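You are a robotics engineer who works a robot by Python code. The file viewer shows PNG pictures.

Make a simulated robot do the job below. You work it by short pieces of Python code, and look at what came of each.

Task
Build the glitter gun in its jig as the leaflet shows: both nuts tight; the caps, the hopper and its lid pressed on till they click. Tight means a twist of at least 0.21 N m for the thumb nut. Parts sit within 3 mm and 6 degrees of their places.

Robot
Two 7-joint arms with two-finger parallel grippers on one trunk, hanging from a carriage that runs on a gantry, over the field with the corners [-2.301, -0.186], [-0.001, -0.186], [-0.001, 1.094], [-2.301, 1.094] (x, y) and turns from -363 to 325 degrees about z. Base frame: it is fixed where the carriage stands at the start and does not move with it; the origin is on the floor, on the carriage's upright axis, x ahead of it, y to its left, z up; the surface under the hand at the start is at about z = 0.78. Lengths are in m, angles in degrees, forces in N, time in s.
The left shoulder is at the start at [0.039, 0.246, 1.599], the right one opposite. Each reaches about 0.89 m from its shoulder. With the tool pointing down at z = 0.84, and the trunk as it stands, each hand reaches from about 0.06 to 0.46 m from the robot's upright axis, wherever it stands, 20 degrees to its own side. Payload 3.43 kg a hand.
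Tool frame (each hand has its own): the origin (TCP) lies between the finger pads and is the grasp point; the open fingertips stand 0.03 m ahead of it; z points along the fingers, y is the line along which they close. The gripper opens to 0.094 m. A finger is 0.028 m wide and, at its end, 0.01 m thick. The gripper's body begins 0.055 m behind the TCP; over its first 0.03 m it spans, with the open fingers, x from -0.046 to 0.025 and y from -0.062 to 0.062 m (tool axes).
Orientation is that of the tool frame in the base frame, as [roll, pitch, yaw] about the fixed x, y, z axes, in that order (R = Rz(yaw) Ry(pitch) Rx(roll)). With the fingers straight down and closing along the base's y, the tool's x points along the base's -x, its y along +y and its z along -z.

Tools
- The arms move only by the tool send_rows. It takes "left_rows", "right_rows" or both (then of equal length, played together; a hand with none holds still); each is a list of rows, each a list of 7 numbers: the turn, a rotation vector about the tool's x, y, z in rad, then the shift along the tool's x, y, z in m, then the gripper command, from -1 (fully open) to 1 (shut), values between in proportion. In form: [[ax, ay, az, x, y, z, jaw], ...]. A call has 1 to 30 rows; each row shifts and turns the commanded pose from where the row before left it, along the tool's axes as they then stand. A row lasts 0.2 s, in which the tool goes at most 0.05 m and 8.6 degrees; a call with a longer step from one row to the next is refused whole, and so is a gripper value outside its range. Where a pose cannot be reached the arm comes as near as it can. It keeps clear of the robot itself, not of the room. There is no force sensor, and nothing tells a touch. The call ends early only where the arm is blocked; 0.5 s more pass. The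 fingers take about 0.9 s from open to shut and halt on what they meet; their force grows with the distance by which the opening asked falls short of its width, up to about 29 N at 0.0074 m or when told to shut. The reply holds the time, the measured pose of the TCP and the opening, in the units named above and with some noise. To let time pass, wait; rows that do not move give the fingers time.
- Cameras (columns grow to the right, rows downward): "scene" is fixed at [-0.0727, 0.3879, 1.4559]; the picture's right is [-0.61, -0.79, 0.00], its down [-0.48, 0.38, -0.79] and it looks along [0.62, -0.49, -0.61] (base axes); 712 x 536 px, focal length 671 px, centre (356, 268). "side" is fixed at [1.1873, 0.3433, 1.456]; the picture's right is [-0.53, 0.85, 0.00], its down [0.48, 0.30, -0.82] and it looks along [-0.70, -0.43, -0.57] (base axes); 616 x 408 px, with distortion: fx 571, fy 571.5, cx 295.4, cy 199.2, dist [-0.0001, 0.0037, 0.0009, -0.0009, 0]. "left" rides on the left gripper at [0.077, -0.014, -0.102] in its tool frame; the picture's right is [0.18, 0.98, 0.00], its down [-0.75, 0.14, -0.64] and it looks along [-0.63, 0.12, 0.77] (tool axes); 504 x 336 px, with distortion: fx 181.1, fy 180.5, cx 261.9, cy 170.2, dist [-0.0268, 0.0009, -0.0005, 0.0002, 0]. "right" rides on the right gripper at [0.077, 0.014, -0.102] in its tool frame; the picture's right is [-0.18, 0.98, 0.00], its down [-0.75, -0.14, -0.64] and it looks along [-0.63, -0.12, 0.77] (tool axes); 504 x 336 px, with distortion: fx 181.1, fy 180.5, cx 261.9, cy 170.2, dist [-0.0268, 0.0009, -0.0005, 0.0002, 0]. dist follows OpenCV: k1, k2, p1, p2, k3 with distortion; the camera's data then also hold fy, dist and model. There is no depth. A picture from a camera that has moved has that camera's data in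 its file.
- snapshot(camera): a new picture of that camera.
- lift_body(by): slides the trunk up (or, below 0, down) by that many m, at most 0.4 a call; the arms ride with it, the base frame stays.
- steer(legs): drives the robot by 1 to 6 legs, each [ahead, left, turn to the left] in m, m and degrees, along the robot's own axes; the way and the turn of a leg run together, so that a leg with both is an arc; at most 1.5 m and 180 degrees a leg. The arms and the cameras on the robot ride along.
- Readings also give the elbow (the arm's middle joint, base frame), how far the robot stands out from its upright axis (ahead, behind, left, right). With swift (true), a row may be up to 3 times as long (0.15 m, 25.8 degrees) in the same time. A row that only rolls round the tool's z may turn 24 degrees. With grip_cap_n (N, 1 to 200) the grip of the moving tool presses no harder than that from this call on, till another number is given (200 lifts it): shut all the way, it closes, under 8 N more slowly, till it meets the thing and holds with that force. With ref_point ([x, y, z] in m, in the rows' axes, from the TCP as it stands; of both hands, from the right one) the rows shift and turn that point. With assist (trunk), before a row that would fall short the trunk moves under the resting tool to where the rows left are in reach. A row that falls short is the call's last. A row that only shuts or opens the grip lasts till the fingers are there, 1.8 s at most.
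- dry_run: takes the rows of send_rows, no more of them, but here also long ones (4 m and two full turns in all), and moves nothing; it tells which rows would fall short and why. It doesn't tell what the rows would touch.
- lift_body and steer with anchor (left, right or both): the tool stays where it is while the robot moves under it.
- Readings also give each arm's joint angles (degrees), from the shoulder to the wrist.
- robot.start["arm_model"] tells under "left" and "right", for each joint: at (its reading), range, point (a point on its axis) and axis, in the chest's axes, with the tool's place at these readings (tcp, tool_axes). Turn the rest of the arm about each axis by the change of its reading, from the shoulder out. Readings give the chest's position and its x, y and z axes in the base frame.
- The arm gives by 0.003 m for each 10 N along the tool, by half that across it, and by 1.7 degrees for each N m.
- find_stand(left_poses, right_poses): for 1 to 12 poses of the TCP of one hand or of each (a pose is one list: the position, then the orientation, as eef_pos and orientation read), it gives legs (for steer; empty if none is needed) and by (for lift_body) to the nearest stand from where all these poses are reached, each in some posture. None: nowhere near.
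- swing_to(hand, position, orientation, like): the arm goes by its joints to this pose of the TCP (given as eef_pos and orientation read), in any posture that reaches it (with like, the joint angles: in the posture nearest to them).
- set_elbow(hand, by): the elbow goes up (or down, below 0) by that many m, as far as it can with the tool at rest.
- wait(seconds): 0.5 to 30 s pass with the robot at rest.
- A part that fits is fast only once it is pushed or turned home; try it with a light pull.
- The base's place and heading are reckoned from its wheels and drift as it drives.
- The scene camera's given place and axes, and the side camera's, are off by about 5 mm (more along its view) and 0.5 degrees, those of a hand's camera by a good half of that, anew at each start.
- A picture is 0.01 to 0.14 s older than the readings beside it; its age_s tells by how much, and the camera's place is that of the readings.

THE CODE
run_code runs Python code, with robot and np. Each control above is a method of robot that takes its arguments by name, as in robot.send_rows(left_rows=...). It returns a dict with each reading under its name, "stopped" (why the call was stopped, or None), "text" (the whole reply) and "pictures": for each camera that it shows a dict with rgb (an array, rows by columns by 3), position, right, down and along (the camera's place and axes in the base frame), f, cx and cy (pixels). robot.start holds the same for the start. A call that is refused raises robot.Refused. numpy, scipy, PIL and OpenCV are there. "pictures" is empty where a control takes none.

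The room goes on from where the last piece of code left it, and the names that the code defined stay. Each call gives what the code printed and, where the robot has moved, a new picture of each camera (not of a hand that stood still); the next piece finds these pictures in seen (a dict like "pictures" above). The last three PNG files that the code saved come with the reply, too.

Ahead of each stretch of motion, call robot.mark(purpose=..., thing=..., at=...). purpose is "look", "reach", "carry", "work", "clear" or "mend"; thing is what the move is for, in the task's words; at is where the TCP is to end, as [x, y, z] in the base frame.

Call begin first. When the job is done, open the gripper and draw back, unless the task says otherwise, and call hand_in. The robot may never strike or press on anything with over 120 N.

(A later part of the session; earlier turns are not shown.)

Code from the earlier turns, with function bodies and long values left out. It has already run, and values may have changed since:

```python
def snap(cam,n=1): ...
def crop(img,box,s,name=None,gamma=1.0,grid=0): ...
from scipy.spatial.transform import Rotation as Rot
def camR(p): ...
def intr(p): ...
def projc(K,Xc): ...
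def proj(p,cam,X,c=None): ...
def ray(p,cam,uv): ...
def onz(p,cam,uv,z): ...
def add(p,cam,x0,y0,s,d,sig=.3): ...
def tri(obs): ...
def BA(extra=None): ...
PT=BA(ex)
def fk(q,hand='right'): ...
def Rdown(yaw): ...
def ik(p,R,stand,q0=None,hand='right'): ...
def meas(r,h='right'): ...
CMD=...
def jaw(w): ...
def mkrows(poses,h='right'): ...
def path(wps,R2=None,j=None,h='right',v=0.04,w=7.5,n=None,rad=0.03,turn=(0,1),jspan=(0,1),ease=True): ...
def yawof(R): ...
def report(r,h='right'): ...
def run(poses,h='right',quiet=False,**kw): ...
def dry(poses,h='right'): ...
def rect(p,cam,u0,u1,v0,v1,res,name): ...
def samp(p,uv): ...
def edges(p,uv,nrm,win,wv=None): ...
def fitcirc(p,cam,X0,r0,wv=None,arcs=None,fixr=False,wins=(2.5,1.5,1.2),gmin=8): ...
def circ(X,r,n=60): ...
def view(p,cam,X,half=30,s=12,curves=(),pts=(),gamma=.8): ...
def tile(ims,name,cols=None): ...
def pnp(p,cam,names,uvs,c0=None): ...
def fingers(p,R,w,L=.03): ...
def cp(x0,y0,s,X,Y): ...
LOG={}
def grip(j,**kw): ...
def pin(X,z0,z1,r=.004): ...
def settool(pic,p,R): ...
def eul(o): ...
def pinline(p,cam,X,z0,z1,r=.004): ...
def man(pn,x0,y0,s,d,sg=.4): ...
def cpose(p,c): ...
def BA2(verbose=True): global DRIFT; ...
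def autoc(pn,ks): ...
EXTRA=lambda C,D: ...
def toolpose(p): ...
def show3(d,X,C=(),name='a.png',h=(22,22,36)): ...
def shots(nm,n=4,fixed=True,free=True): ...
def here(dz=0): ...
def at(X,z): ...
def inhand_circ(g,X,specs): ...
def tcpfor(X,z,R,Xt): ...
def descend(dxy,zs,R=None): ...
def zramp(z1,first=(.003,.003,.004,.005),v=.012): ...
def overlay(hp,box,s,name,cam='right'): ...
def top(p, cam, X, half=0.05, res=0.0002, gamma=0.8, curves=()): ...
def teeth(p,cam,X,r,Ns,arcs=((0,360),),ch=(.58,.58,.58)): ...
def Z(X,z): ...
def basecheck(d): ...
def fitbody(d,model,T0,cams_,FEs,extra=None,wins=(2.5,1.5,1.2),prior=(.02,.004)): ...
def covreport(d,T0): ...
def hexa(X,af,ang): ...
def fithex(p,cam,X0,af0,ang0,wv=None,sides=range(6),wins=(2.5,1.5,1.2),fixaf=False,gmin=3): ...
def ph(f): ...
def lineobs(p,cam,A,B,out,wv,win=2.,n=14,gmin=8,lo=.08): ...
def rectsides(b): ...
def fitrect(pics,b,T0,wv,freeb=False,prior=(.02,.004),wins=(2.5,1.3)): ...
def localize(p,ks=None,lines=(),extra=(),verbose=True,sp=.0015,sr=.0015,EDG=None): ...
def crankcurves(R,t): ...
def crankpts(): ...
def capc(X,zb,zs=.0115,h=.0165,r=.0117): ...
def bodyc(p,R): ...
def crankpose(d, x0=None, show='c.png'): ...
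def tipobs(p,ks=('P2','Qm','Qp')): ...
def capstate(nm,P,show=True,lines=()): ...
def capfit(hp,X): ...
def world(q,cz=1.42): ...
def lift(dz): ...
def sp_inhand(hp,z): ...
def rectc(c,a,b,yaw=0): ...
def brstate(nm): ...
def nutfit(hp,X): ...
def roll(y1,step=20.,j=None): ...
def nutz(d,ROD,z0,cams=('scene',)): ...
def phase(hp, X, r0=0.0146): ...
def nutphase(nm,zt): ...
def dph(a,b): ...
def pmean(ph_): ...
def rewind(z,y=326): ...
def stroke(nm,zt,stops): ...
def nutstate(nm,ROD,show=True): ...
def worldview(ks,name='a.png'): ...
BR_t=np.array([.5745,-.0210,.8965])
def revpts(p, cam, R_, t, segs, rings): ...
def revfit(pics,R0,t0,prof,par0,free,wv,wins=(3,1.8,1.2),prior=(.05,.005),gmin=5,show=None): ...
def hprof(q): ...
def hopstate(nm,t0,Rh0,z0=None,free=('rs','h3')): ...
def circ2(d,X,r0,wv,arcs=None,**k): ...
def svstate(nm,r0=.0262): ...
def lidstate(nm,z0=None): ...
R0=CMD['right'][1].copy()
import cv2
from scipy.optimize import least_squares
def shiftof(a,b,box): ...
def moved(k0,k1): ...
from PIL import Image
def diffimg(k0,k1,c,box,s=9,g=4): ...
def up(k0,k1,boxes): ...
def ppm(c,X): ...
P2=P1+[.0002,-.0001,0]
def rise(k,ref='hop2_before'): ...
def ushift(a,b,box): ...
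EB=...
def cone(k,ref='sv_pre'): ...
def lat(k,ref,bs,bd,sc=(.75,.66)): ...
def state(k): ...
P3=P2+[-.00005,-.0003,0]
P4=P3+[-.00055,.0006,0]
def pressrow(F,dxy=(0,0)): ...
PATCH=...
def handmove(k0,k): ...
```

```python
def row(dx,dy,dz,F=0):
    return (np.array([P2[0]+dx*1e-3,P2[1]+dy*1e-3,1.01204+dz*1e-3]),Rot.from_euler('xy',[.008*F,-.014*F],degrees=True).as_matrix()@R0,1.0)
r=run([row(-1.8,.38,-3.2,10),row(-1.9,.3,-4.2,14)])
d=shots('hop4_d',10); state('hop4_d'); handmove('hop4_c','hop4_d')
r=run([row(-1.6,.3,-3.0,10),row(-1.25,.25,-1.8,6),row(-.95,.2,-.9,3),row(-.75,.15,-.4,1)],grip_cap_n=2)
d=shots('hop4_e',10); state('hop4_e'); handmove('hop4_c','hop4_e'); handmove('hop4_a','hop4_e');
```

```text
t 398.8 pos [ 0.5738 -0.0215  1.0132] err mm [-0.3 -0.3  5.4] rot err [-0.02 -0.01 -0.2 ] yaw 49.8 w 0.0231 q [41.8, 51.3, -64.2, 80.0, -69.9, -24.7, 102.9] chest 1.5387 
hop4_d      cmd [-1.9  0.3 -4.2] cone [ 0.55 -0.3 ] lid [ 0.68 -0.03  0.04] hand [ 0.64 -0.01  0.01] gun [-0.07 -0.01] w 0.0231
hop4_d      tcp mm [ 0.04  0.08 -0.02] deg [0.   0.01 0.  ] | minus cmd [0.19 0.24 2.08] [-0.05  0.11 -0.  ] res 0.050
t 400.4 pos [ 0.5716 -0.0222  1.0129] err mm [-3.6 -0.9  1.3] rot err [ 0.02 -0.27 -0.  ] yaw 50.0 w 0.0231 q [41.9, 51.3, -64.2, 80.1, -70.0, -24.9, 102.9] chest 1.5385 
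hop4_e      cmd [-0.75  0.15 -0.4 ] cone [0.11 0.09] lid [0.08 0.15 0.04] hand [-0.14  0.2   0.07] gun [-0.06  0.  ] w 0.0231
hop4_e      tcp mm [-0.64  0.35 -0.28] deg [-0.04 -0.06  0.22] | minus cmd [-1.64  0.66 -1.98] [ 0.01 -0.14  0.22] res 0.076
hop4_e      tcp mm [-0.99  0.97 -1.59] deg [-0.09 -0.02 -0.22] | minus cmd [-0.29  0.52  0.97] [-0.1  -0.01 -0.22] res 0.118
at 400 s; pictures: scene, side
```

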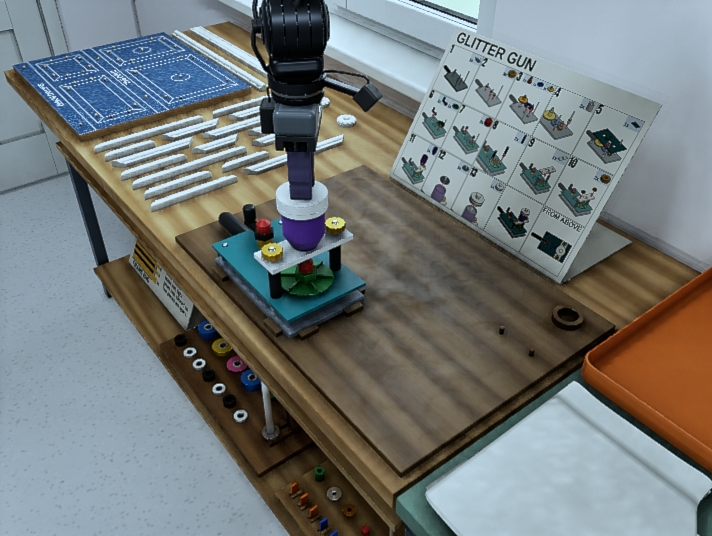

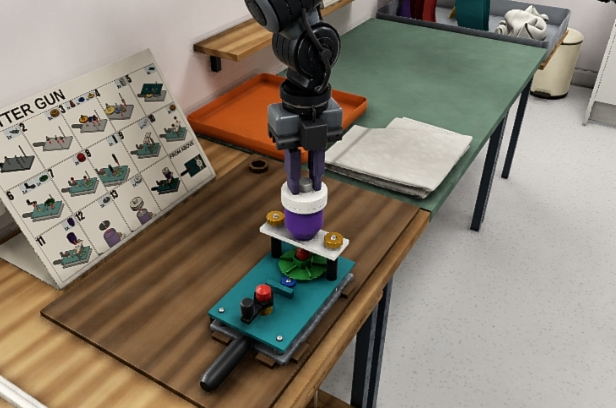

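```python
robot.mark(purpose='work',thing='hopper (light pull check)',at=list(row(-.7,.15,.5)[0]))
r=run([row(-.7,.15,.05),row(-.7,.15,.5)],grip_cap_n=2)
d=shots('hop4_pull',12); state('hop4_pull'); handmove('hop4_e','hop4_pull')
rows=[]
for c,box in [('scene',(268,172,338,282)),('side',(269,165,339,275))]:
    rows.append(np.hstack([diffimg(k0,k1,c,box,s=6) for k0,k1 in [('hop4_b','hop4_c'),('hop4_c','hop4_d'),('hop4_d','hop4_e'),('hop4_e','hop4_pull')]]))
Image.fromarray(np.vstack(rows)).save('b.png')
```

```text
t 400.9 pos [ 0.5715 -0.0221  1.0129] err mm [-3.8 -0.8  0.4] rot err [ 0.02 -0.28 -0.  ] yaw 50.0 w 0.0231 q [41.9, 51.3, -64.2, 80.1, -70.0, -24.9, 102.8] chest 1.5385 
hop4_pull   cmd [-0.7   0.15  0.5 ] cone [-0.16  0.25] lid [-0.2   0.29  0.09] hand [-0.36  0.34  0.1 ] gun [-0.04 -0.  ] w 0.0231
hop4_pull   tcp mm [-0.09  0.08 -0.07] deg [-0.   -0.    0.01] | minus cmd [-0.14  0.08 -0.97] [ 0.01 -0.02  0.01] res 0.029
at 401 s; pictures: scene, side, b.png
```

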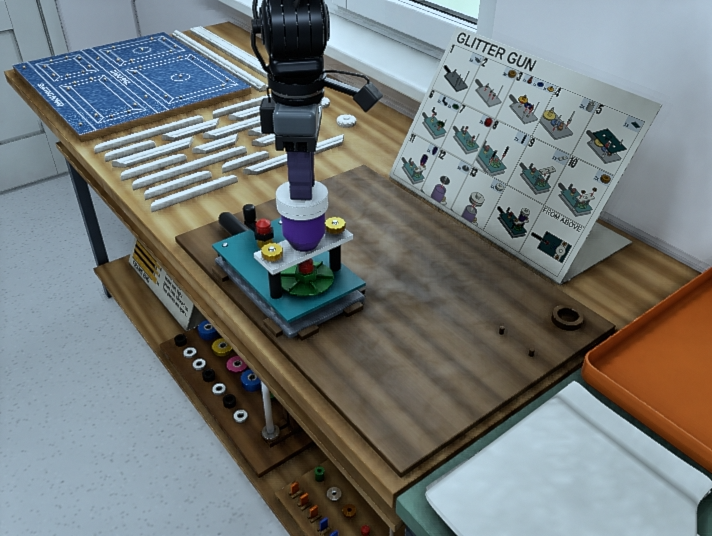

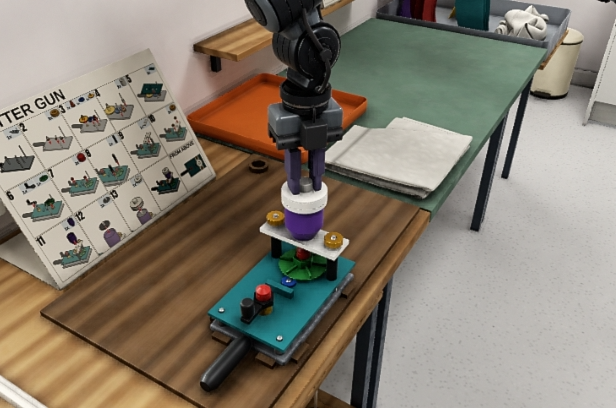

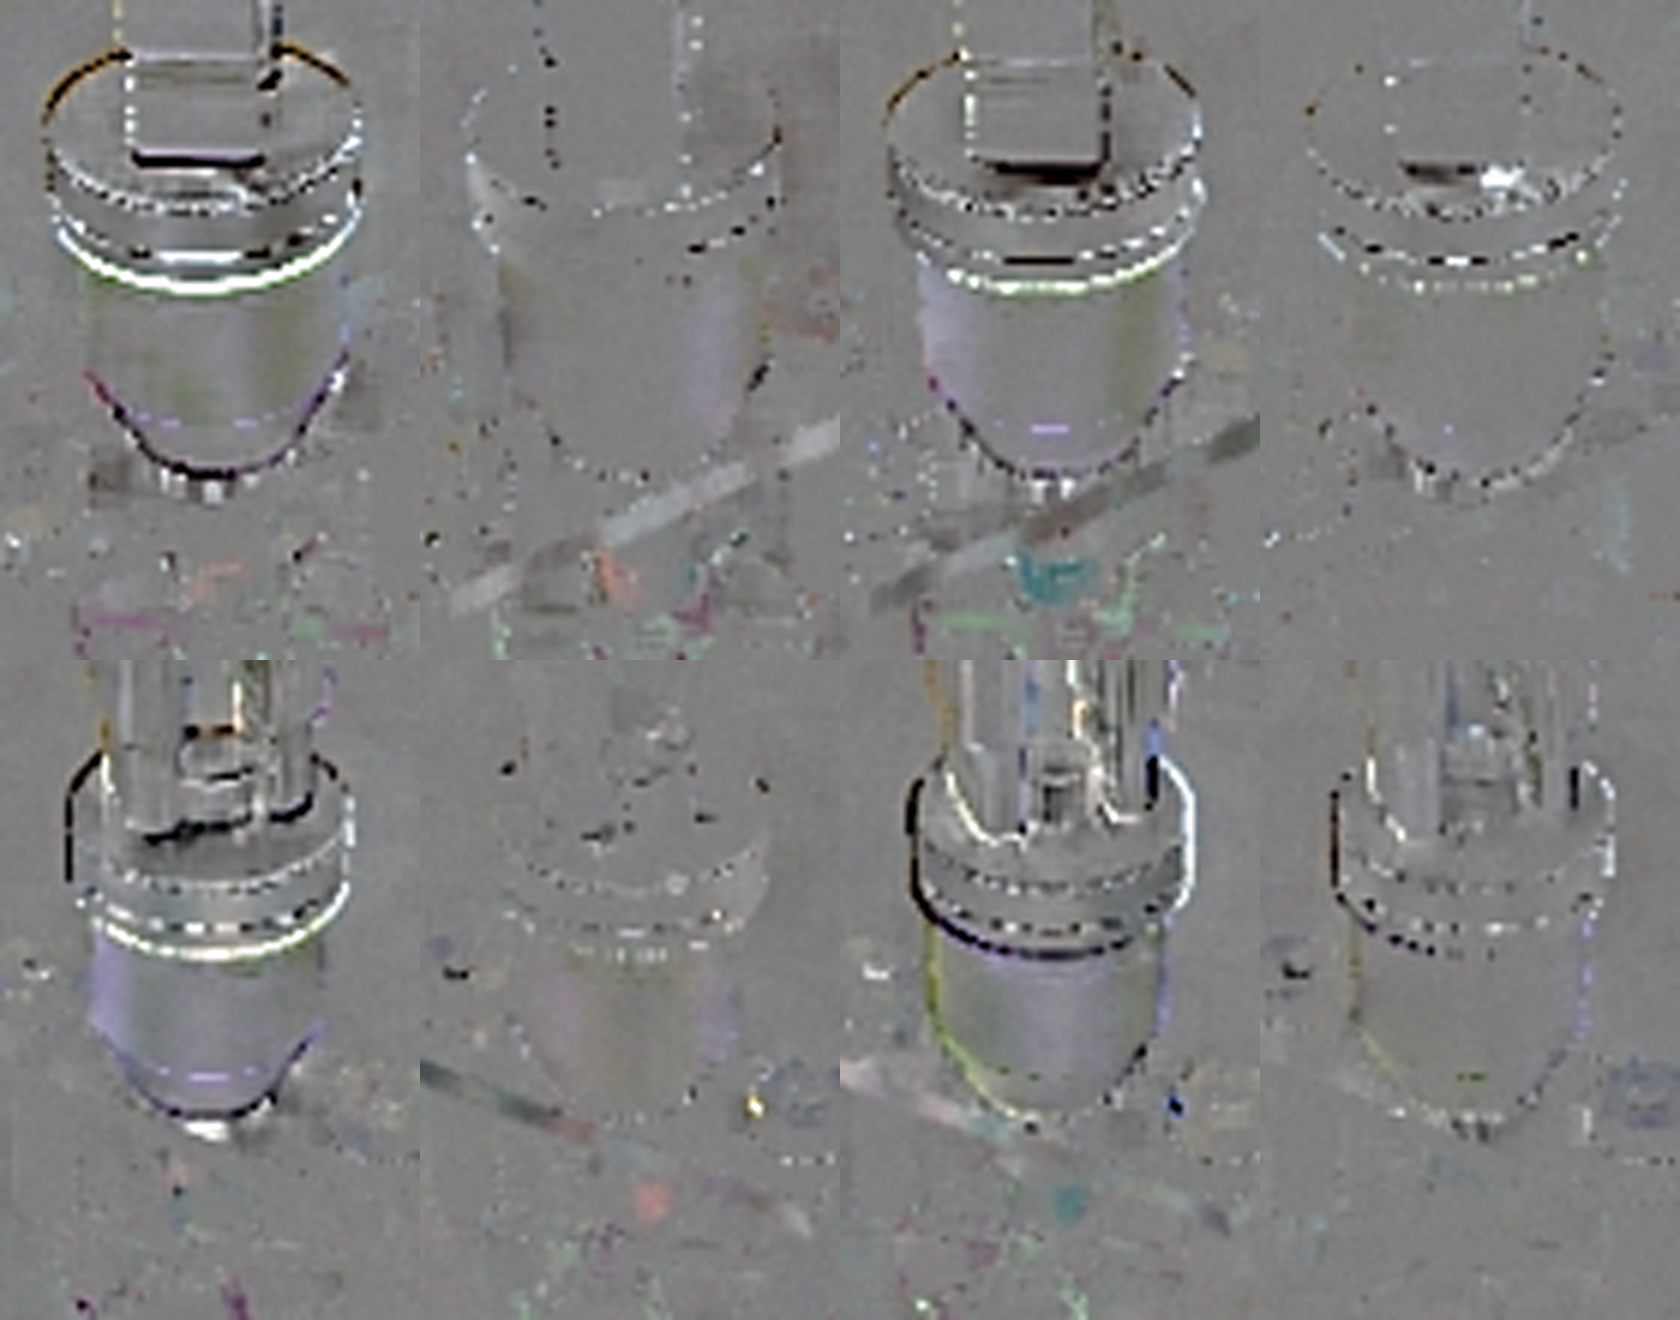

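```python
r=run([row(-.6,.05,.78)],grip_cap_n=2)
d=shots('hop4_pull2',12); state('hop4_pull2'); handmove('hop4_pull','hop4_pull2');
```

```text
t 401.5 pos [ 0.5726 -0.0213  1.0133] err mm [-2.8  0.1  0.5] rot err [ 0.09 -0.21 -0.  ] yaw 50.0 w 0.0231 q [41.9, 51.4, -64.1, 80.3, -70.1, -24.8, 102.9] chest 1.5385 
hop4_pull2  cmd [-0.6   0.05  0.78] cone [-0.24  0.29] lid [0.03 0.4  1.49] hand [-0.53  0.44  1.42] gun [-0.07 -0.  ] w 0.0231
hop4_pull2  tcp mm [0.07 0.01 1.27] deg [ 0.04  0.02 -0.02] | minus cmd [-0.03  0.11  0.99] [ 0.04  0.02 -0.02] res 0.058
at 402 s; pictures: scene, side
```

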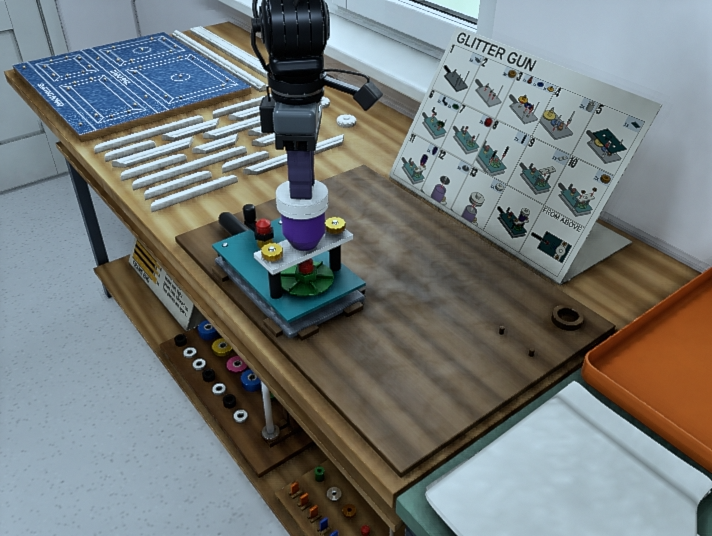

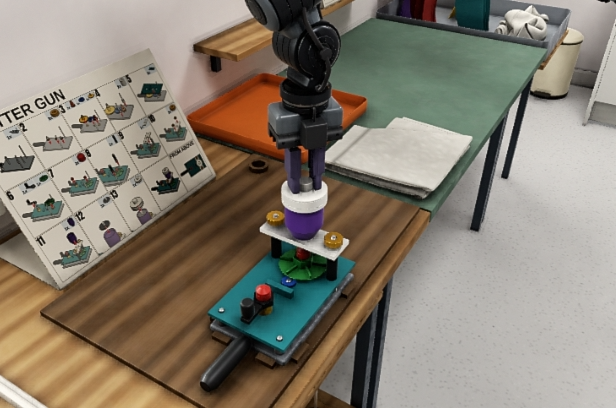

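```python
robot.mark(purpose='work',thing='hopper',at=list(row(-.7,.05,-.5)[0]))
r=run([row(-.6,.0,.1),row(-.65,-.05,-.5,2)],grip_cap_n=4)
d=shots('hop5_a',12); state('hop5_a'); handmove('hop4_pull2','hop5_a');
```

```text
t 402.0 pos [ 0.5728 -0.0212  1.0131] err mm [-2.5  0.3  1.6] rot err [ 0.07 -0.18 -0.  ] yaw 50.0 w 0.0231 q [41.9, 51.4, -64.1, 80.1, -70.1, -24.7, 102.9] chest 1.5386 
hop5_a      cmd [-0.65 -0.05 -0.5 ] cone [0.09 0.27] lid [0.24 0.39 1.09] hand [0.08 0.48 1.07] gun [-0.05 -0.01] w 0.0231
hop5_a      tcp mm [ 0.16  0.08 -0.18] deg [-0.    0.06  0.  ] | minus cmd [0.21 0.18 1.1 ] [-0.02  0.08  0.  ] res 0.047
at 402 s; pictures: scene, side
```

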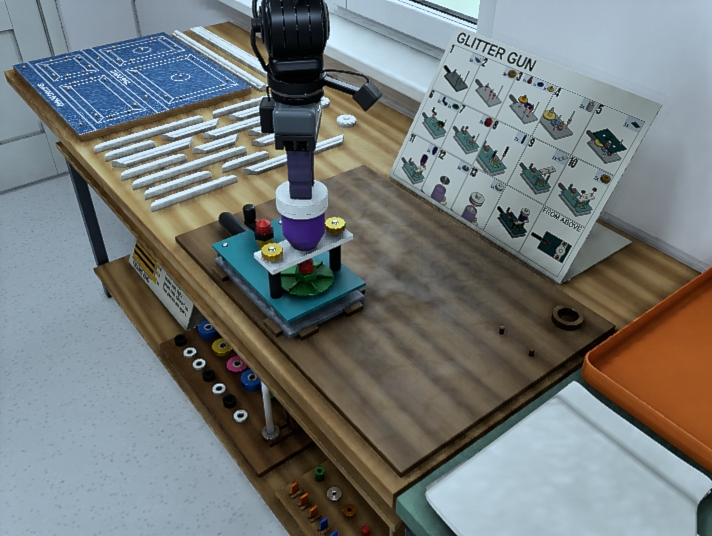

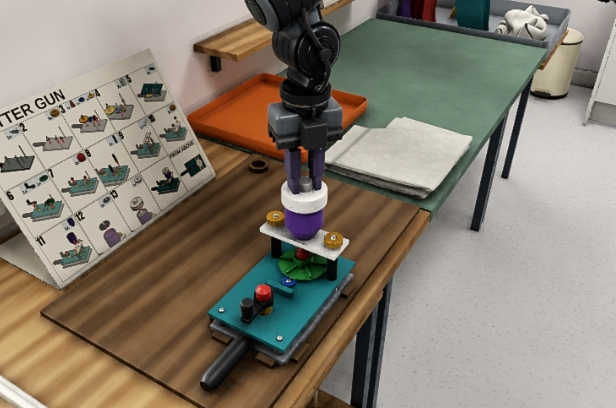

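```python
rows=[]
for c,box in [('scene',(268,172,338,282)),('side',(269,165,339,275))]:
    rows.append(np.hstack([diffimg(k0,k1,c,box,s=6) for k0,k1 in [('hop4_pull','hop4_pull2'),('hop4_e','hop5_a'),('hop2_before','hop3_a'),('hop2_before','hop4_e')]]))
Image.fromarray(np.vstack(rows)).save('b.png')
def conez(k,ref='hop4_e'):
    e={q:ushift(LOG[ref][c]['rgbf'],LOG[k][c]['rgbf'],b) for q,(c,b) in EB.items() if 'cone' in q}
    return round((e['s_coneL']-e['s_coneR'])/2,2),round((e['d_coneL']-e['d_coneR'])/2,2)
for k in ['sv_pre','lid_b0','lid_e','hop2_a','hop3_a','hop3_b','hop4_a','hop4_b','hop4_c','hop4_pull','hop4_pull2','hop5_a']: print(k,conez(k))
ims=[]
for k in ['red1_f','red1_e','red1_pull4','red2_pre','hop5_a']:
    im=view(LOG[k]['side'],'side',PT['P1']+[0.004,0,-.002],16,12,gamma=.7); cv2.putText(im,k,(100,370),cv2.FONT_HERSHEY_SIMPLEX,.8,(255,255,255),2); ims.append(im)
for k in ['red2_a','red2_b','red2_pull','blk2_pre','hop5_a']:
    im=view(LOG[k]['side'],'side',PT['P3']+[0,0,0],16,12,gamma=.7); cv2.putText(im,k,(100,370),cv2.FONT_HERSHEY_SIMPLEX,.8,(255,255,255),2); ims.append(im)
tile(ims,'a.png',cols=5)
```

```text
sv_pre (np.float64(0.02), np.float64(0.04))
lid_b0 (np.float64(0.04), np.float64(0.01))
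lid_e (np.float64(-0.03), np.float64(0.04))
hop2_a (np.float64(0.45), np.float64(0.63))
hop3_a (np.float64(0.54), np.float64(0.7))
hop3_b (np.float64(-0.0), np.float64(-0.19))
hop4_a (np.float64(1.08), np.float64(0.76))
hop4_b (np.float64(0.47), np.float64(0.13))
hop4_c (np.float64(0.19), np.float64(-0.09))
hop4_pull (np.float64(-0.08), np.float64(0.09))
hop4_pull2 (np.float64(0.47), np.float64(0.63))
hop5_a (np.float64(0.37), np.float64(0.37))
at 402 s; pictures: b.png, a.png
```

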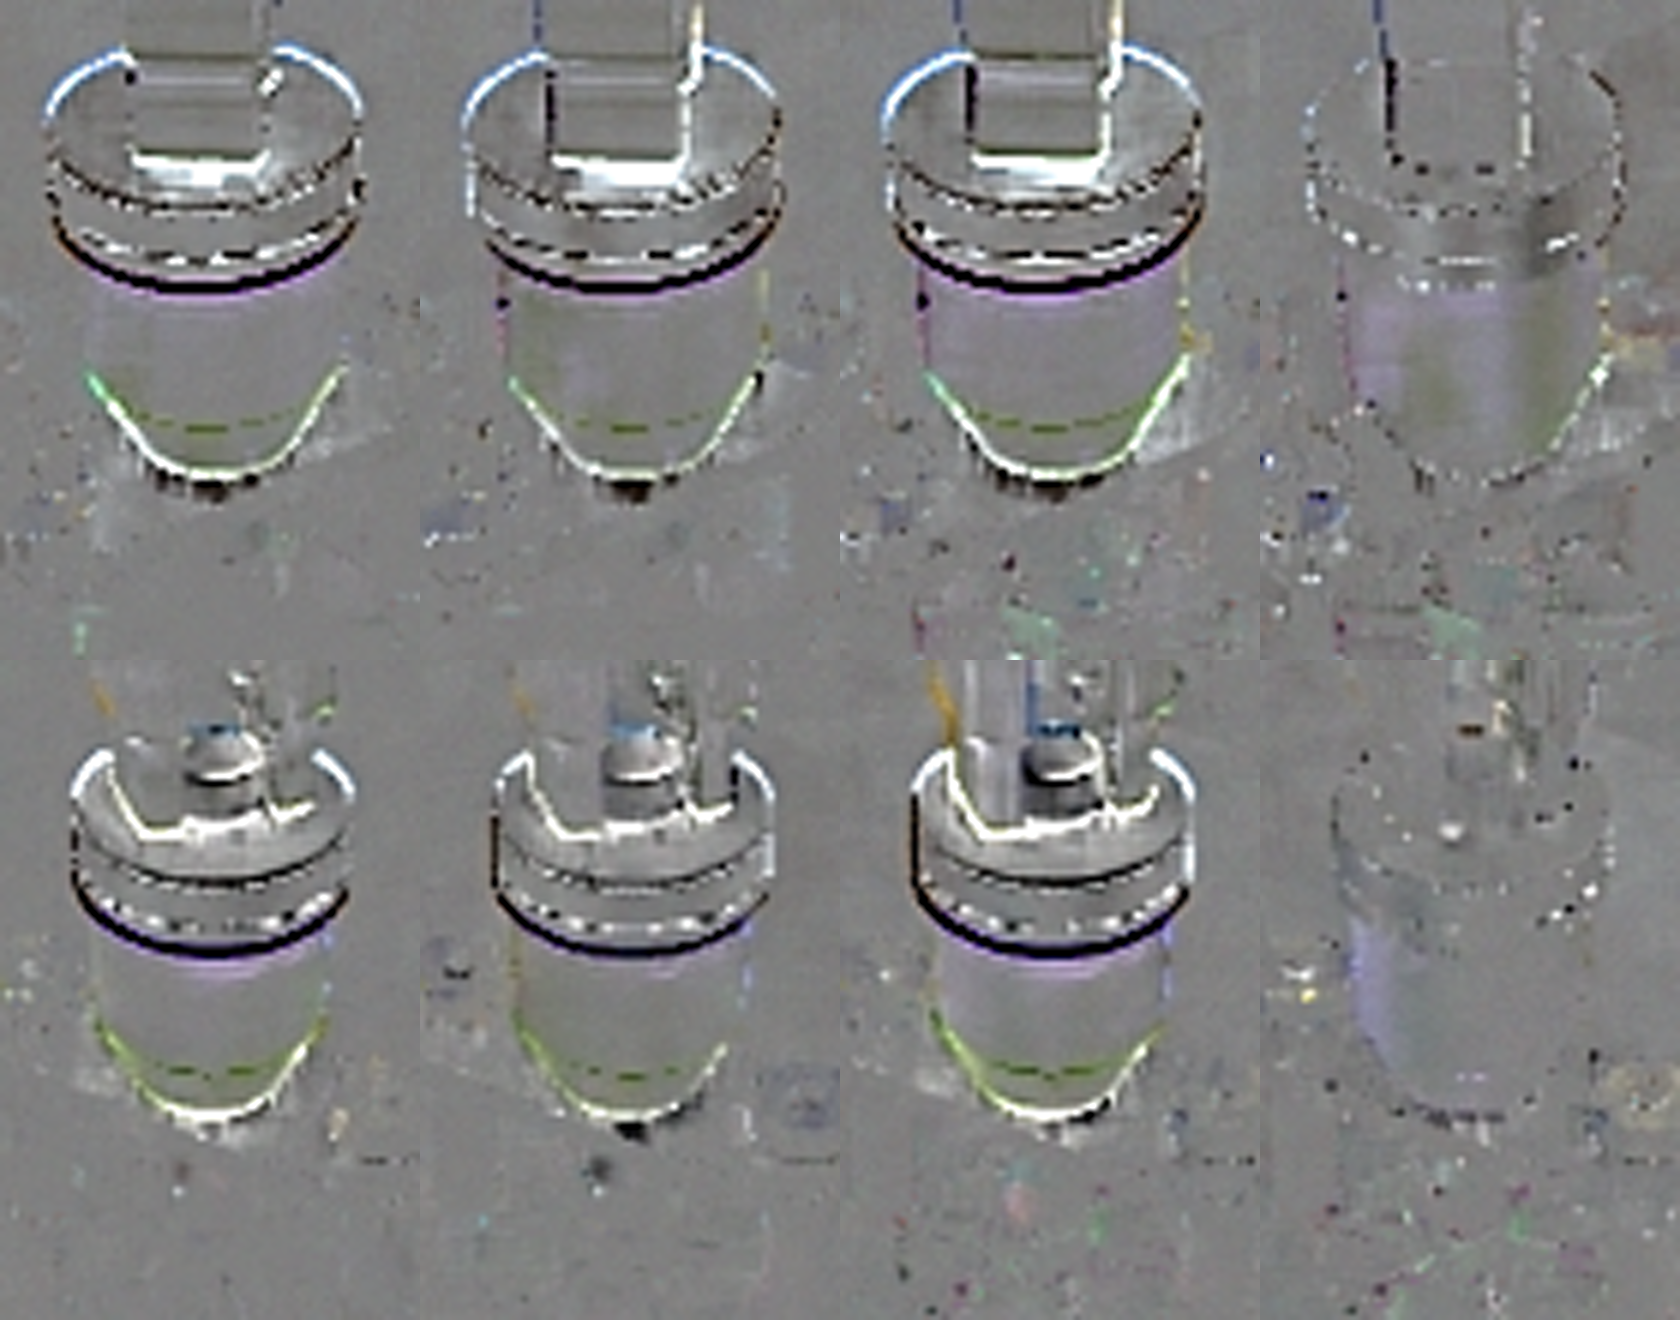

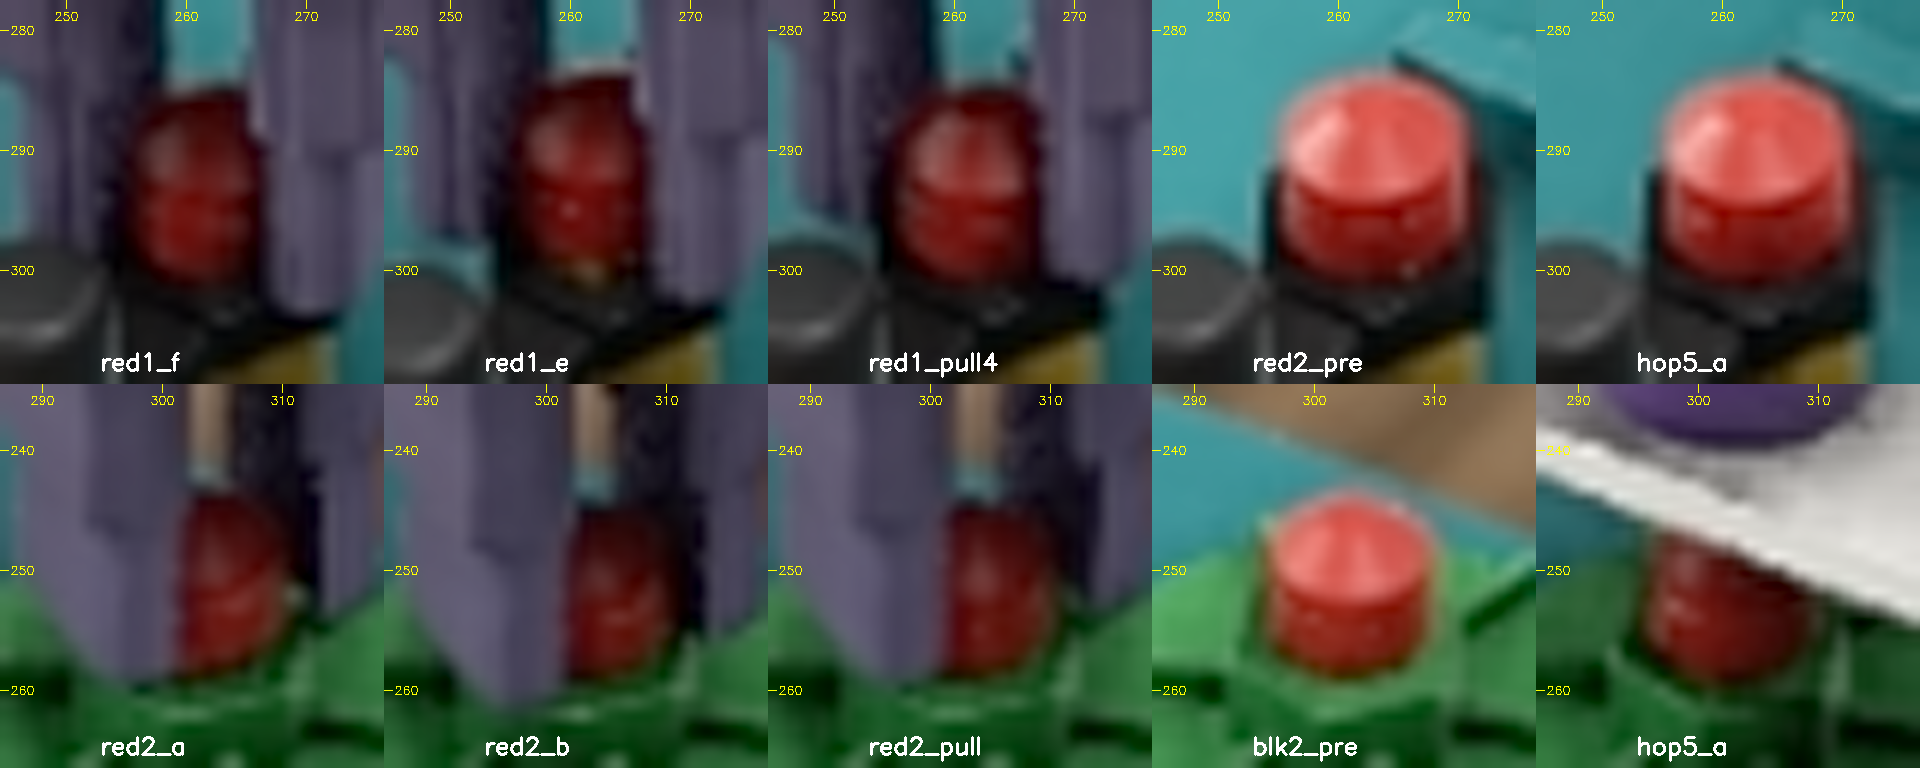

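```python
robot.mark(purpose='mend',thing='hopper',at=list(row(-.45,0,18)[0]))
r=run([row(-.6,0,.8),row(-.5,0,2),row(-.45,0,7),row(-.45,0,14),row(-.45,0,18)],grip_cap_n=200)
robot.mark(purpose='work',thing='hopper',at=list(row(-.7,.05,0)[0]))
r=run([row(-.45,0,z) for z in [15,10.5,6.5,3.5,1.8]]+[row(-.9,0,-.5,3),row(-1.5,0,-2.5,8),row(-2.0,0,-4.2,14),row(-2.15,0,-4.8,16),row(-2.15,0,-4.8,16)])
d=shots('hop5_b',10); l,h=state('hop5_b'); print(conez('hop5_b'))
if l[2]<.35:
    r=run([row(-1.85,0,-3.7,12),row(-1.45,0,-2.4,8),row(-1.05,0,-1.3,4)],grip_cap_n=3)
    d=shots('hop5_c',10); l,h=state('hop5_c'); print(conez('hop5_c'))
```

```text
t 403.3 pos [ 0.5724 -0.0227  1.0294] err mm [-3.1 -1.2 -0.6] rot err [ 0.09 -0.21 -0.  ] yaw 50.0 w 0.0223 q [42.6, 52.6, -63.2, 82.7, -72.5, -24.6, 104.8] chest 1.5385 
t 405.4 pos [ 0.5722 -0.0208  1.0125] err mm [-1.6  0.7  5.3] rot err [-0.12  0.08 -0.  ] yaw 50.0 w 0.0224 q [41.7, 51.1, -63.8, 79.9, -70.2, -24.9, 102.7] chest 1.5386 
hop5_b      cmd [-2.15  0.   -4.8 ] cone [-0.26  0.48] lid [ 0.02  0.58 -0.02] hand [0.   0.81 0.  ] gun [-0.05 -0.  ] w 0.0224
(np.float64(-0.14), np.float64(0.04))
t 406.3 pos [ 0.5722 -0.0208  1.0125] err mm [-2.7  0.7  1.8] rot err [ 0.06 -0.15 -0.  ] yaw 50.0 w 0.0231 q [41.7, 51.2, -63.8, 80.0, -70.2, -24.9, 102.7] chest 1.5385 
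hop5_c      cmd [-1.05  0.   -1.3 ] cone [-0.24  0.5 ] lid [-0.15  0.83  0.09] hand [-0.42  0.83  0.09] gun [-0.07 -0.01] w 0.0231
(np.float64(-0.14), np.float64(0.02))
at 406 s; pictures: scene, side
```

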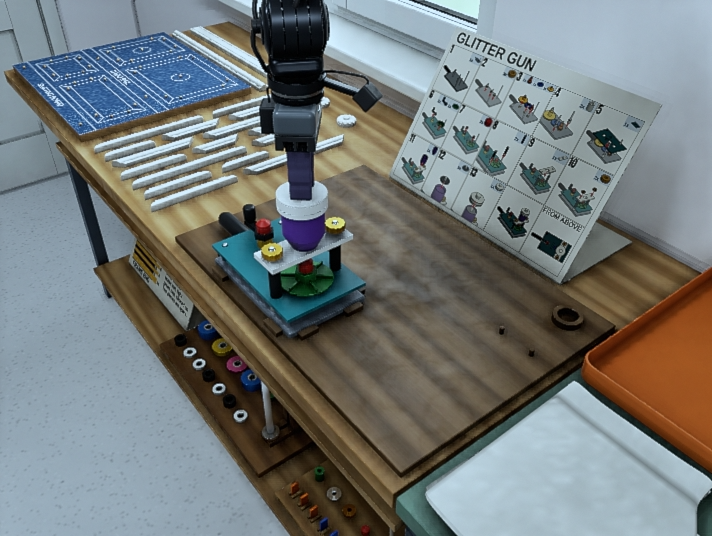

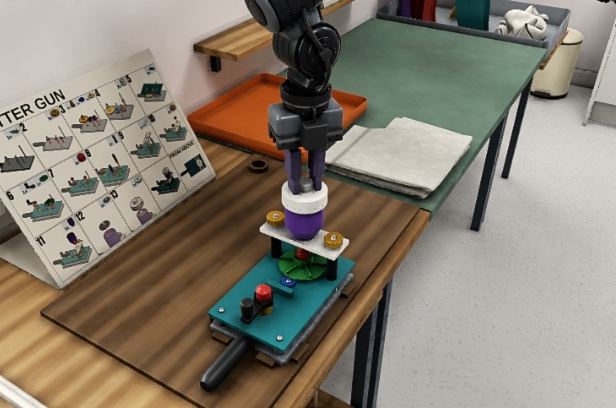

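```python
pe=row(-.7,-.45,-.5)
J=jaw(.042)
away=[at(pe[0],1.062),np.array([.47,-.10,1.085])]
sv=CMD['right']; CMD['right']=[pe[0],R0,J]
ps=path(away,R0,j=-1.0,rad=.02,jspan=(.1,.9)); CMD['right']=sv
dry([pe,(pe[0],R0,J)]+ps)
robot.mark(purpose='clear',thing='hopper and lid',at=list(at(pe[0],1.016)))
r=run([pe,(pe[0],R0,J),(at(pe[0],1.016),R0,J)])
d=shots('hop5_d',12); l,h=state('hop5_d'); print(conez('hop5_d'))
rows=[]
for c,box in [('scene',(268,172,338,282)),('side',(269,165,339,275))]:
    rows.append(np.hstack([diffimg(k0,k1,c,box,s=6) for k0,k1 in [('hop5_b','hop5_d'),('hop4_e','hop5_d'),('hop5_a','hop5_d'),('sv_pre','hop5_d')]]))
Image.fromarray(np.vstack(rows)).save('b.png')
```

```text
every row is in reach
t 407.7 pos [ 0.5722 -0.022   1.0169] err mm [-3.1 -0.1  0.9] rot err [ 0.09 -0.21 -0.  ] yaw 50.0 w 0.0419 q [41.8, 51.5, -63.5, 80.6, -70.7, -24.9, 103.1] chest 1.5385 
hop5_d      cmd [-0.7  -0.45  3.96] cone [0.01 0.38] lid [0.08 0.45 0.03] hand [-0.34  0.15  3.71] gun [-0.06 -0.01] w 0.0419
(np.float64(-0.06), np.float64(-0.0))
at 408 s; pictures: scene, right, side, b.png
```

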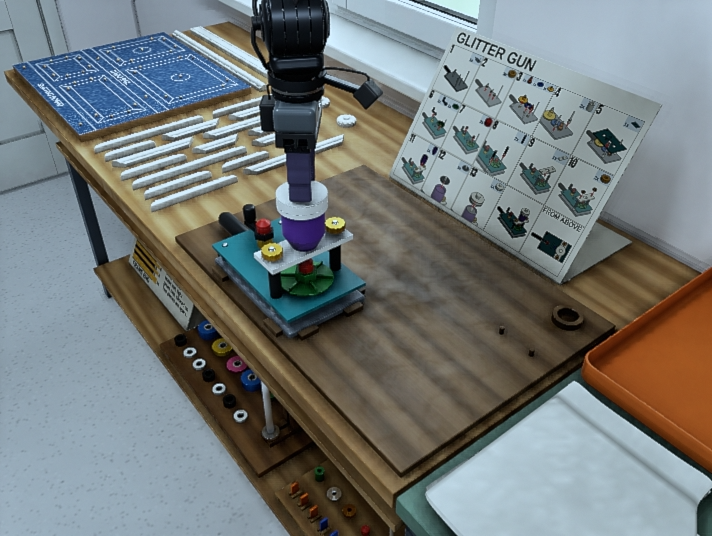

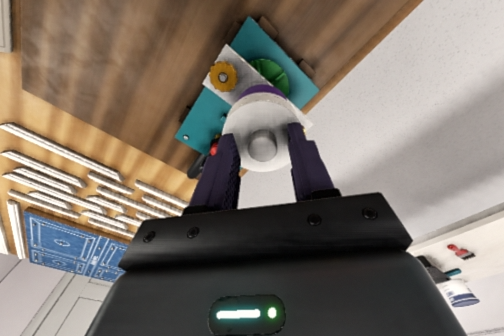

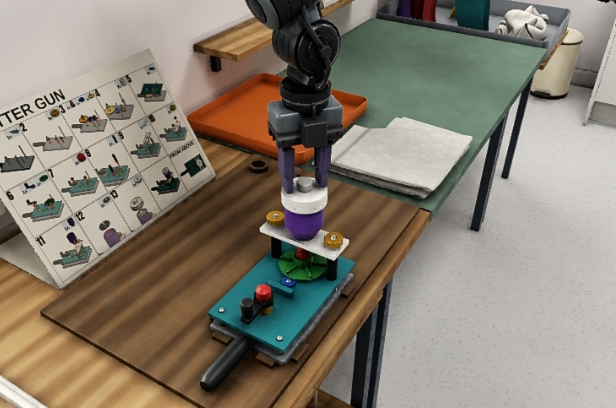

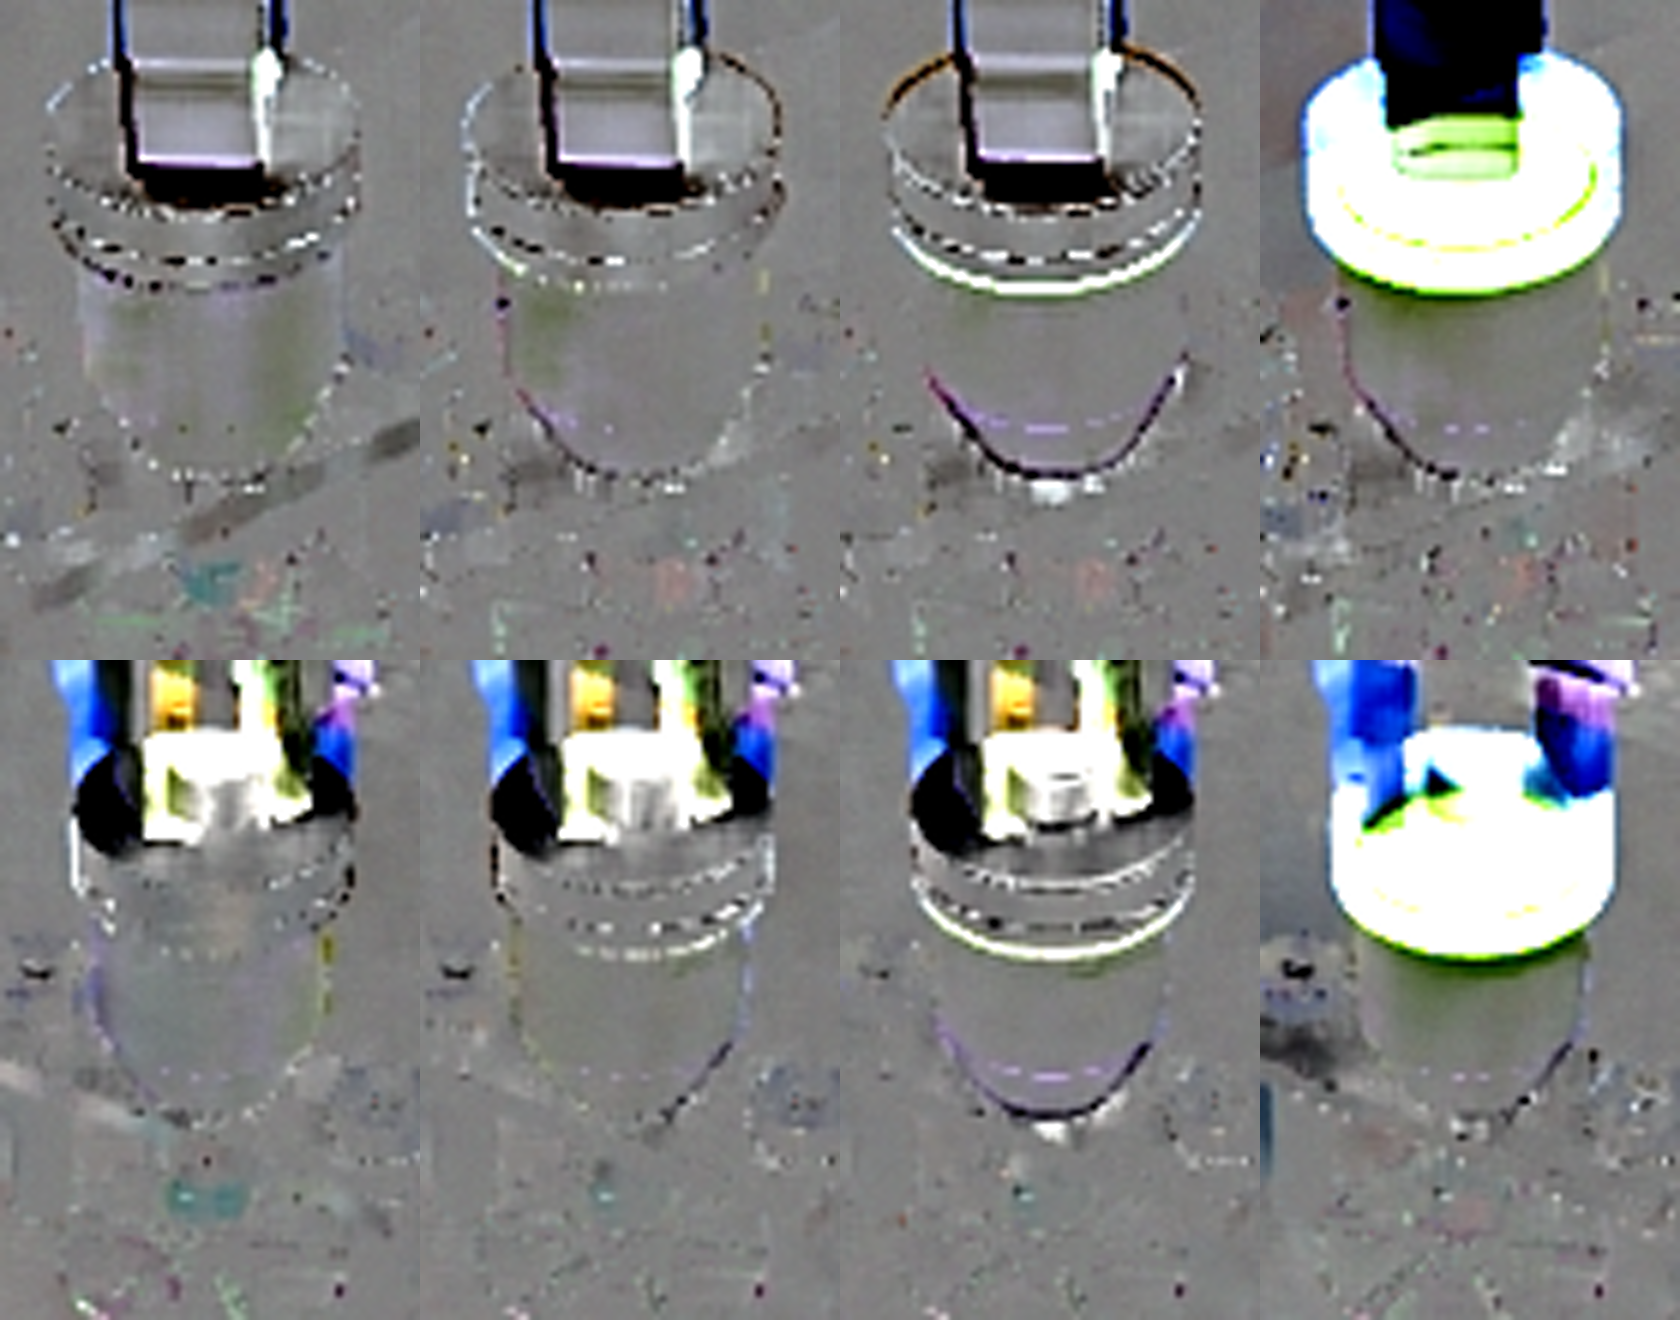

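```python
for k0 in ['hop5_c','hop4_a','hop3_a']: handmove(k0,'hop5_d')
WB={'s':('scene',(272,92,322,112)),'d':('side',(284,88,326,110))}
for k0 in ['hop5_c','hop4_a','hop3_a','hop2_pull2','hop4_pull']: up(k0,'hop5_d',WB)
fr=[('hop5_d',0),('hop4_e',0),('hop5_a',1.0),('hop2_a',1.3),('hop3_a',1.5),('hop4_a',2.16),('hop2_pull2',4.3),('lid_pull',6.2),('hop2_clear',17.5),('hop3_clear',28),('br_down',None)]
np.set_printoptions(linewidth=220)
for c,(u0,u1),(v0,v1) in [('scene',(301,307),(232,256)),('side',(301,306),(222,245))]:
    print(c,' '*14,' '.join('%3d'%v for v in range(v0,v1)))
    for k,dd in fr:
        im=LOG[k][c]['rgbf'][v0:v1,u0:u1].astype(float).mean(1)
        print('%-11s %5s G '%(k,dd),' '.join('%3d'%x for x in im[:,1]))
ims=[]
for c in ['scene','side']:
    for k in ['hop5_d','hop3_a','hop4_a','hop2_pull2','lid_pull']:
        im=view(LOG[k][c],c,BR_t+[0,0,.002],16,12,[],gamma=.55); cv2.putText(im,k,(100,370),cv2.FONT_HERSHEY_SIMPLEX,.8,(255,0,0),2); ims.append(im)
tile(ims,'a.png',cols=5)
```

```text
hop5_d      tcp mm [ 0.07 -0.29  3.82] deg [ 0.05  0.06 -0.03] | minus cmd [-0.28  0.16 -1.44] [ 0.08  0.   -0.03] res 0.092
hop5_d      tcp mm [-0.92  1.1   2.27] deg [-0.04  0.1  -0.21] | minus cmd [-0.27  1.25  0.47] [-0.04  0.1  -0.21] res 0.094
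hop5_d      tcp mm [-0.13 -0.04  2.36] deg [-0.01 -0.02 -0.21] | minus cmd [ 0.57  0.41 -0.14] [-0.01 -0.02 -0.21] res 0.063
hop5_c -> hop5_d cmd dz 5.3 {'s': (0.25, 3.05), 'd': (-0.35, 2.52)}
hop4_a -> hop5_d cmd dz 1.8 {'s': (-0.27, 0.74), 'd': (0.99, 1.25)}
hop3_a -> hop5_d cmd dz 2.5 {'s': (0.27, 1.43), 'd': (0.1, 1.51)}
hop2_pull2 -> hop5_d cmd dz -0.5 {'s': (-0.65, -0.55), 'd': (0.61, -0.44)}
hop4_pull -> hop5_d cmd dz 3.5 {'s': (-0.02, 2.97), 'd': (-0.16, 2.44)}
scene                232 233 234 235 236 237 238 239 240 241 242 243 244 245 246 247 248 249 250 251 252 253 254 255
hop5_d          0 G   30  30  31  31  31  31  31  31  32  31  32  33  25  25  27  26  25  20   6  45 113 112 117 135
hop4_e          0 G   32  32  32  32  32  32  32  32  33  32  33  34  26  25  28  26  25  18   5  48 116 112 116 137
hop5_a        1.0 G   31  32  32  32  32  31  31  31  32  31  33  25  25  25  26  25  24  15  20  68  82  86  97 124
hop2_a        1.3 G   32  32  32  32  32  31  32  32  33  32  34  25  26  26  27  26  24  15  25  81  88  91 101 126
hop3_a        1.5 G   29  30  30  31  30  31  31  31  31  32  34  24  25  24  26  25  23  14  25  76  86  89 100 128
hop4_a       2.16 G   30  31  31  31  31  31  31  32  33  34  25  24  25  23  24  27  20  21  56  63  78  85  96 134
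hop2_pull2    4.3 G   31  31  31  32  32  32  32  32  34  24  26  24  24  23  21  24  16  27  84  79  93  98 105 137
lid_pull      6.2 G   31  31  32  31  32  32  33  34  25  25  26  22  22  21  22  23   0  37 106 100 113 118 123 148
hop2_clear   17.5 G   33  25  27  28  29  29  28  28  26   8   9   9  14  21  69 146 140 136 135 132 147 151 152 167
hop3_clear     28 G   30  30  31  18  20  18  24  29  21  42 123 138 136 136 135 134 130 137 189 183 188 189 190 192
br_down      None G   85 117 124 125 130 123  80  75  76  83 125 133 134 135 134 133 130 146 203 197 192 194 196 185
side                222 223 224 225 226 227 228 229 230 231 232 233 234 235 236 237 238 239 240 241 242 243 244
hop5_d          0 G   35  35  35  36  36  36  37  37  36  36  36  37  35  26  27  26  21  10  21  90 137 137 154
hop4_e          0 G   35  36  36  36  37  36  37  37  37  37  37  38  34  27  27  27  22  11  23  92 136 137 156
hop5_a        1.0 G   35  35  35  35  36  36  36  36  36  36  37  39  24  26  27  26  23  11  43 110 109 114 141
hop2_a        1.3 G   35  36  36  36  36  36  37  37  36  37  38  34  26  27  28  26  19  16  76 131 133 138 159
hop3_a        1.5 G   35  35  36  36  36  36  37  37  36  36  37  35  25  26  27  26  20  15  69 125 128 133 157
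hop4_a       2.16 G   35  35  36  36  36  36  36  36  36  36  38  25  26  26  26  24  17  17  70  97 108 119 153
hop2_pull2    4.3 G   35  36  36  36  36  36  36  36  37  38  28  26  26  24  25  21  10  51 133 139 143 149 166
lid_pull      6.2 G   35  35  36  36  36  36  36  36  37  30  27  27  26  25  25  20   5  58 140 145 148 154 168
hop2_clear   17.5 G   36  37  33  26  27  28  29  26  25  24  11   6   8  15  44  66  61 110 181 182 182 184 187
hop3_clear     28 G   27  28  29  30  22  18  19  24  24  36  79  84  80  75  71  66  62 133 208 208 207 209 207
br_down      None G   33  51  68  72  73  77  65  60  60  64  74  75  74  71  66  61  62 159 191 187 186 189 154
at 408 s; pictures: a.png
```

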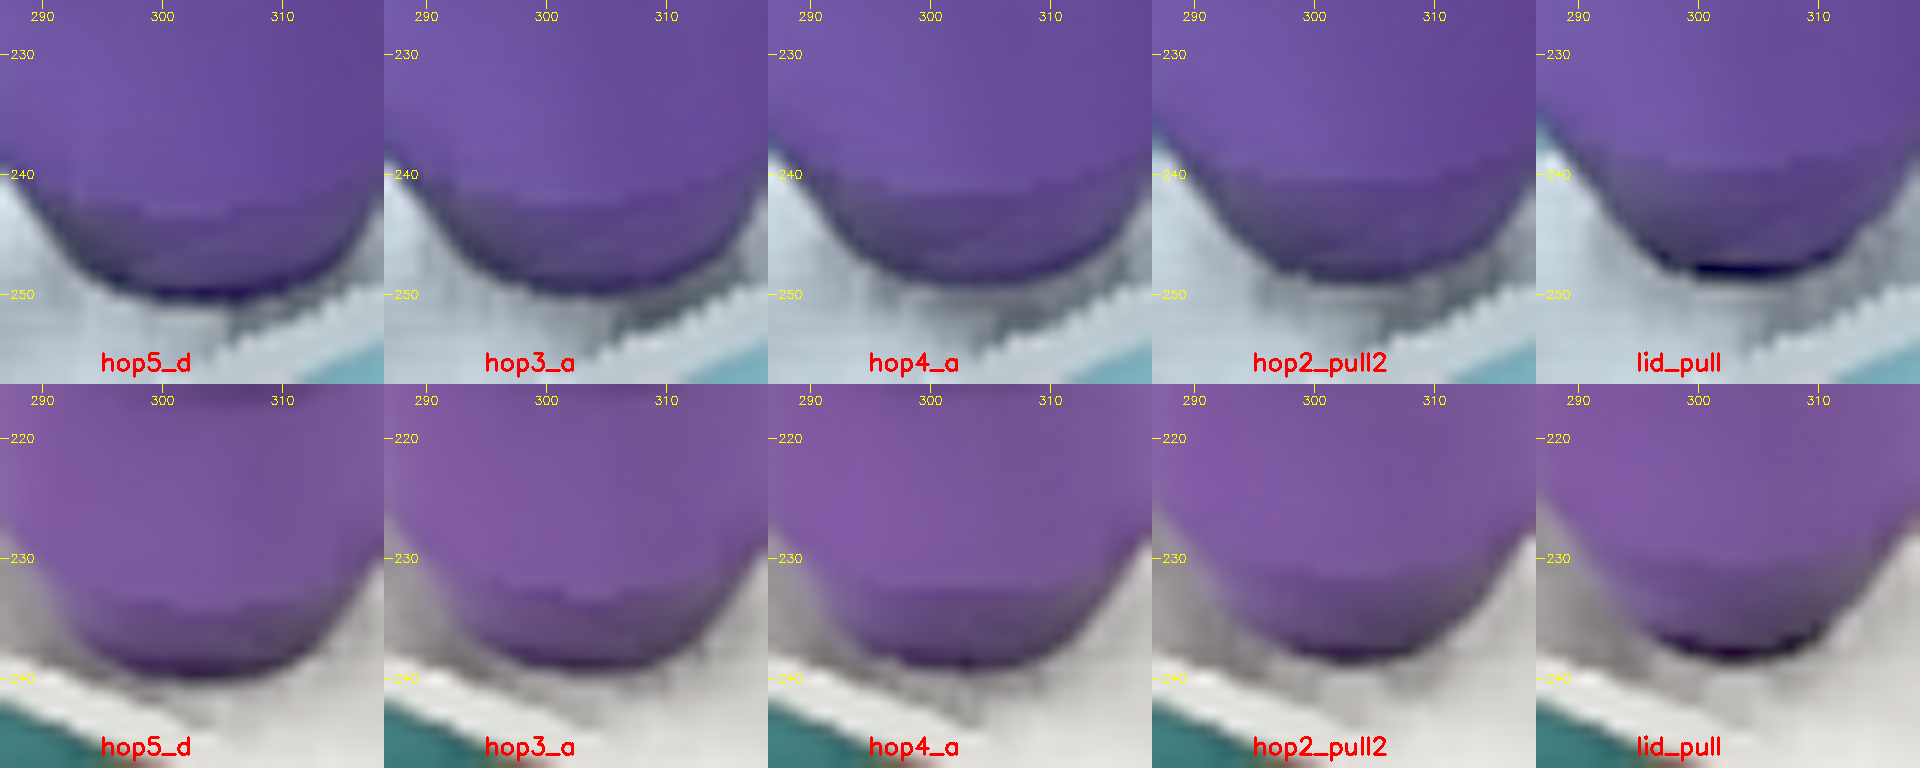

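```python
robot.mark(purpose='work',thing='hopper (light pull check)',at=list(here(.0014)))
r=grip(1.0,grip_cap_n=2)
d=shots('hop5_e',12); state('hop5_e'); print(conez('hop5_e')); handmove('hop5_d','hop5_e');
```

```text
t 410.9 pos [ 0.5722 -0.0218  1.0171] err mm [-3.1  0.1  1.1] rot err [ 0.09 -0.21 -0.  ] yaw 50.0 w 0.0234 q [41.8, 51.5, -63.5, 80.6, -70.7, -24.9, 103.1] chest 1.5385 
hop5_e      cmd [-0.7  -0.45  3.96] cone [-0.12  0.53] lid [-0.24  0.94  0.18] hand [-0.42  0.54  4.06] gun [-0.06 -0.02] w 0.0234
(np.float64(-0.04), np.float64(0.04))
hop5_e      tcp mm [-0.05  0.23  0.2 ] deg [0.02 0.03 0.  ] | minus cmd [-0.05  0.23  0.2 ] [0.02 0.03 0.  ] res 0.052
at 411 s; pictures: scene, right, side
```

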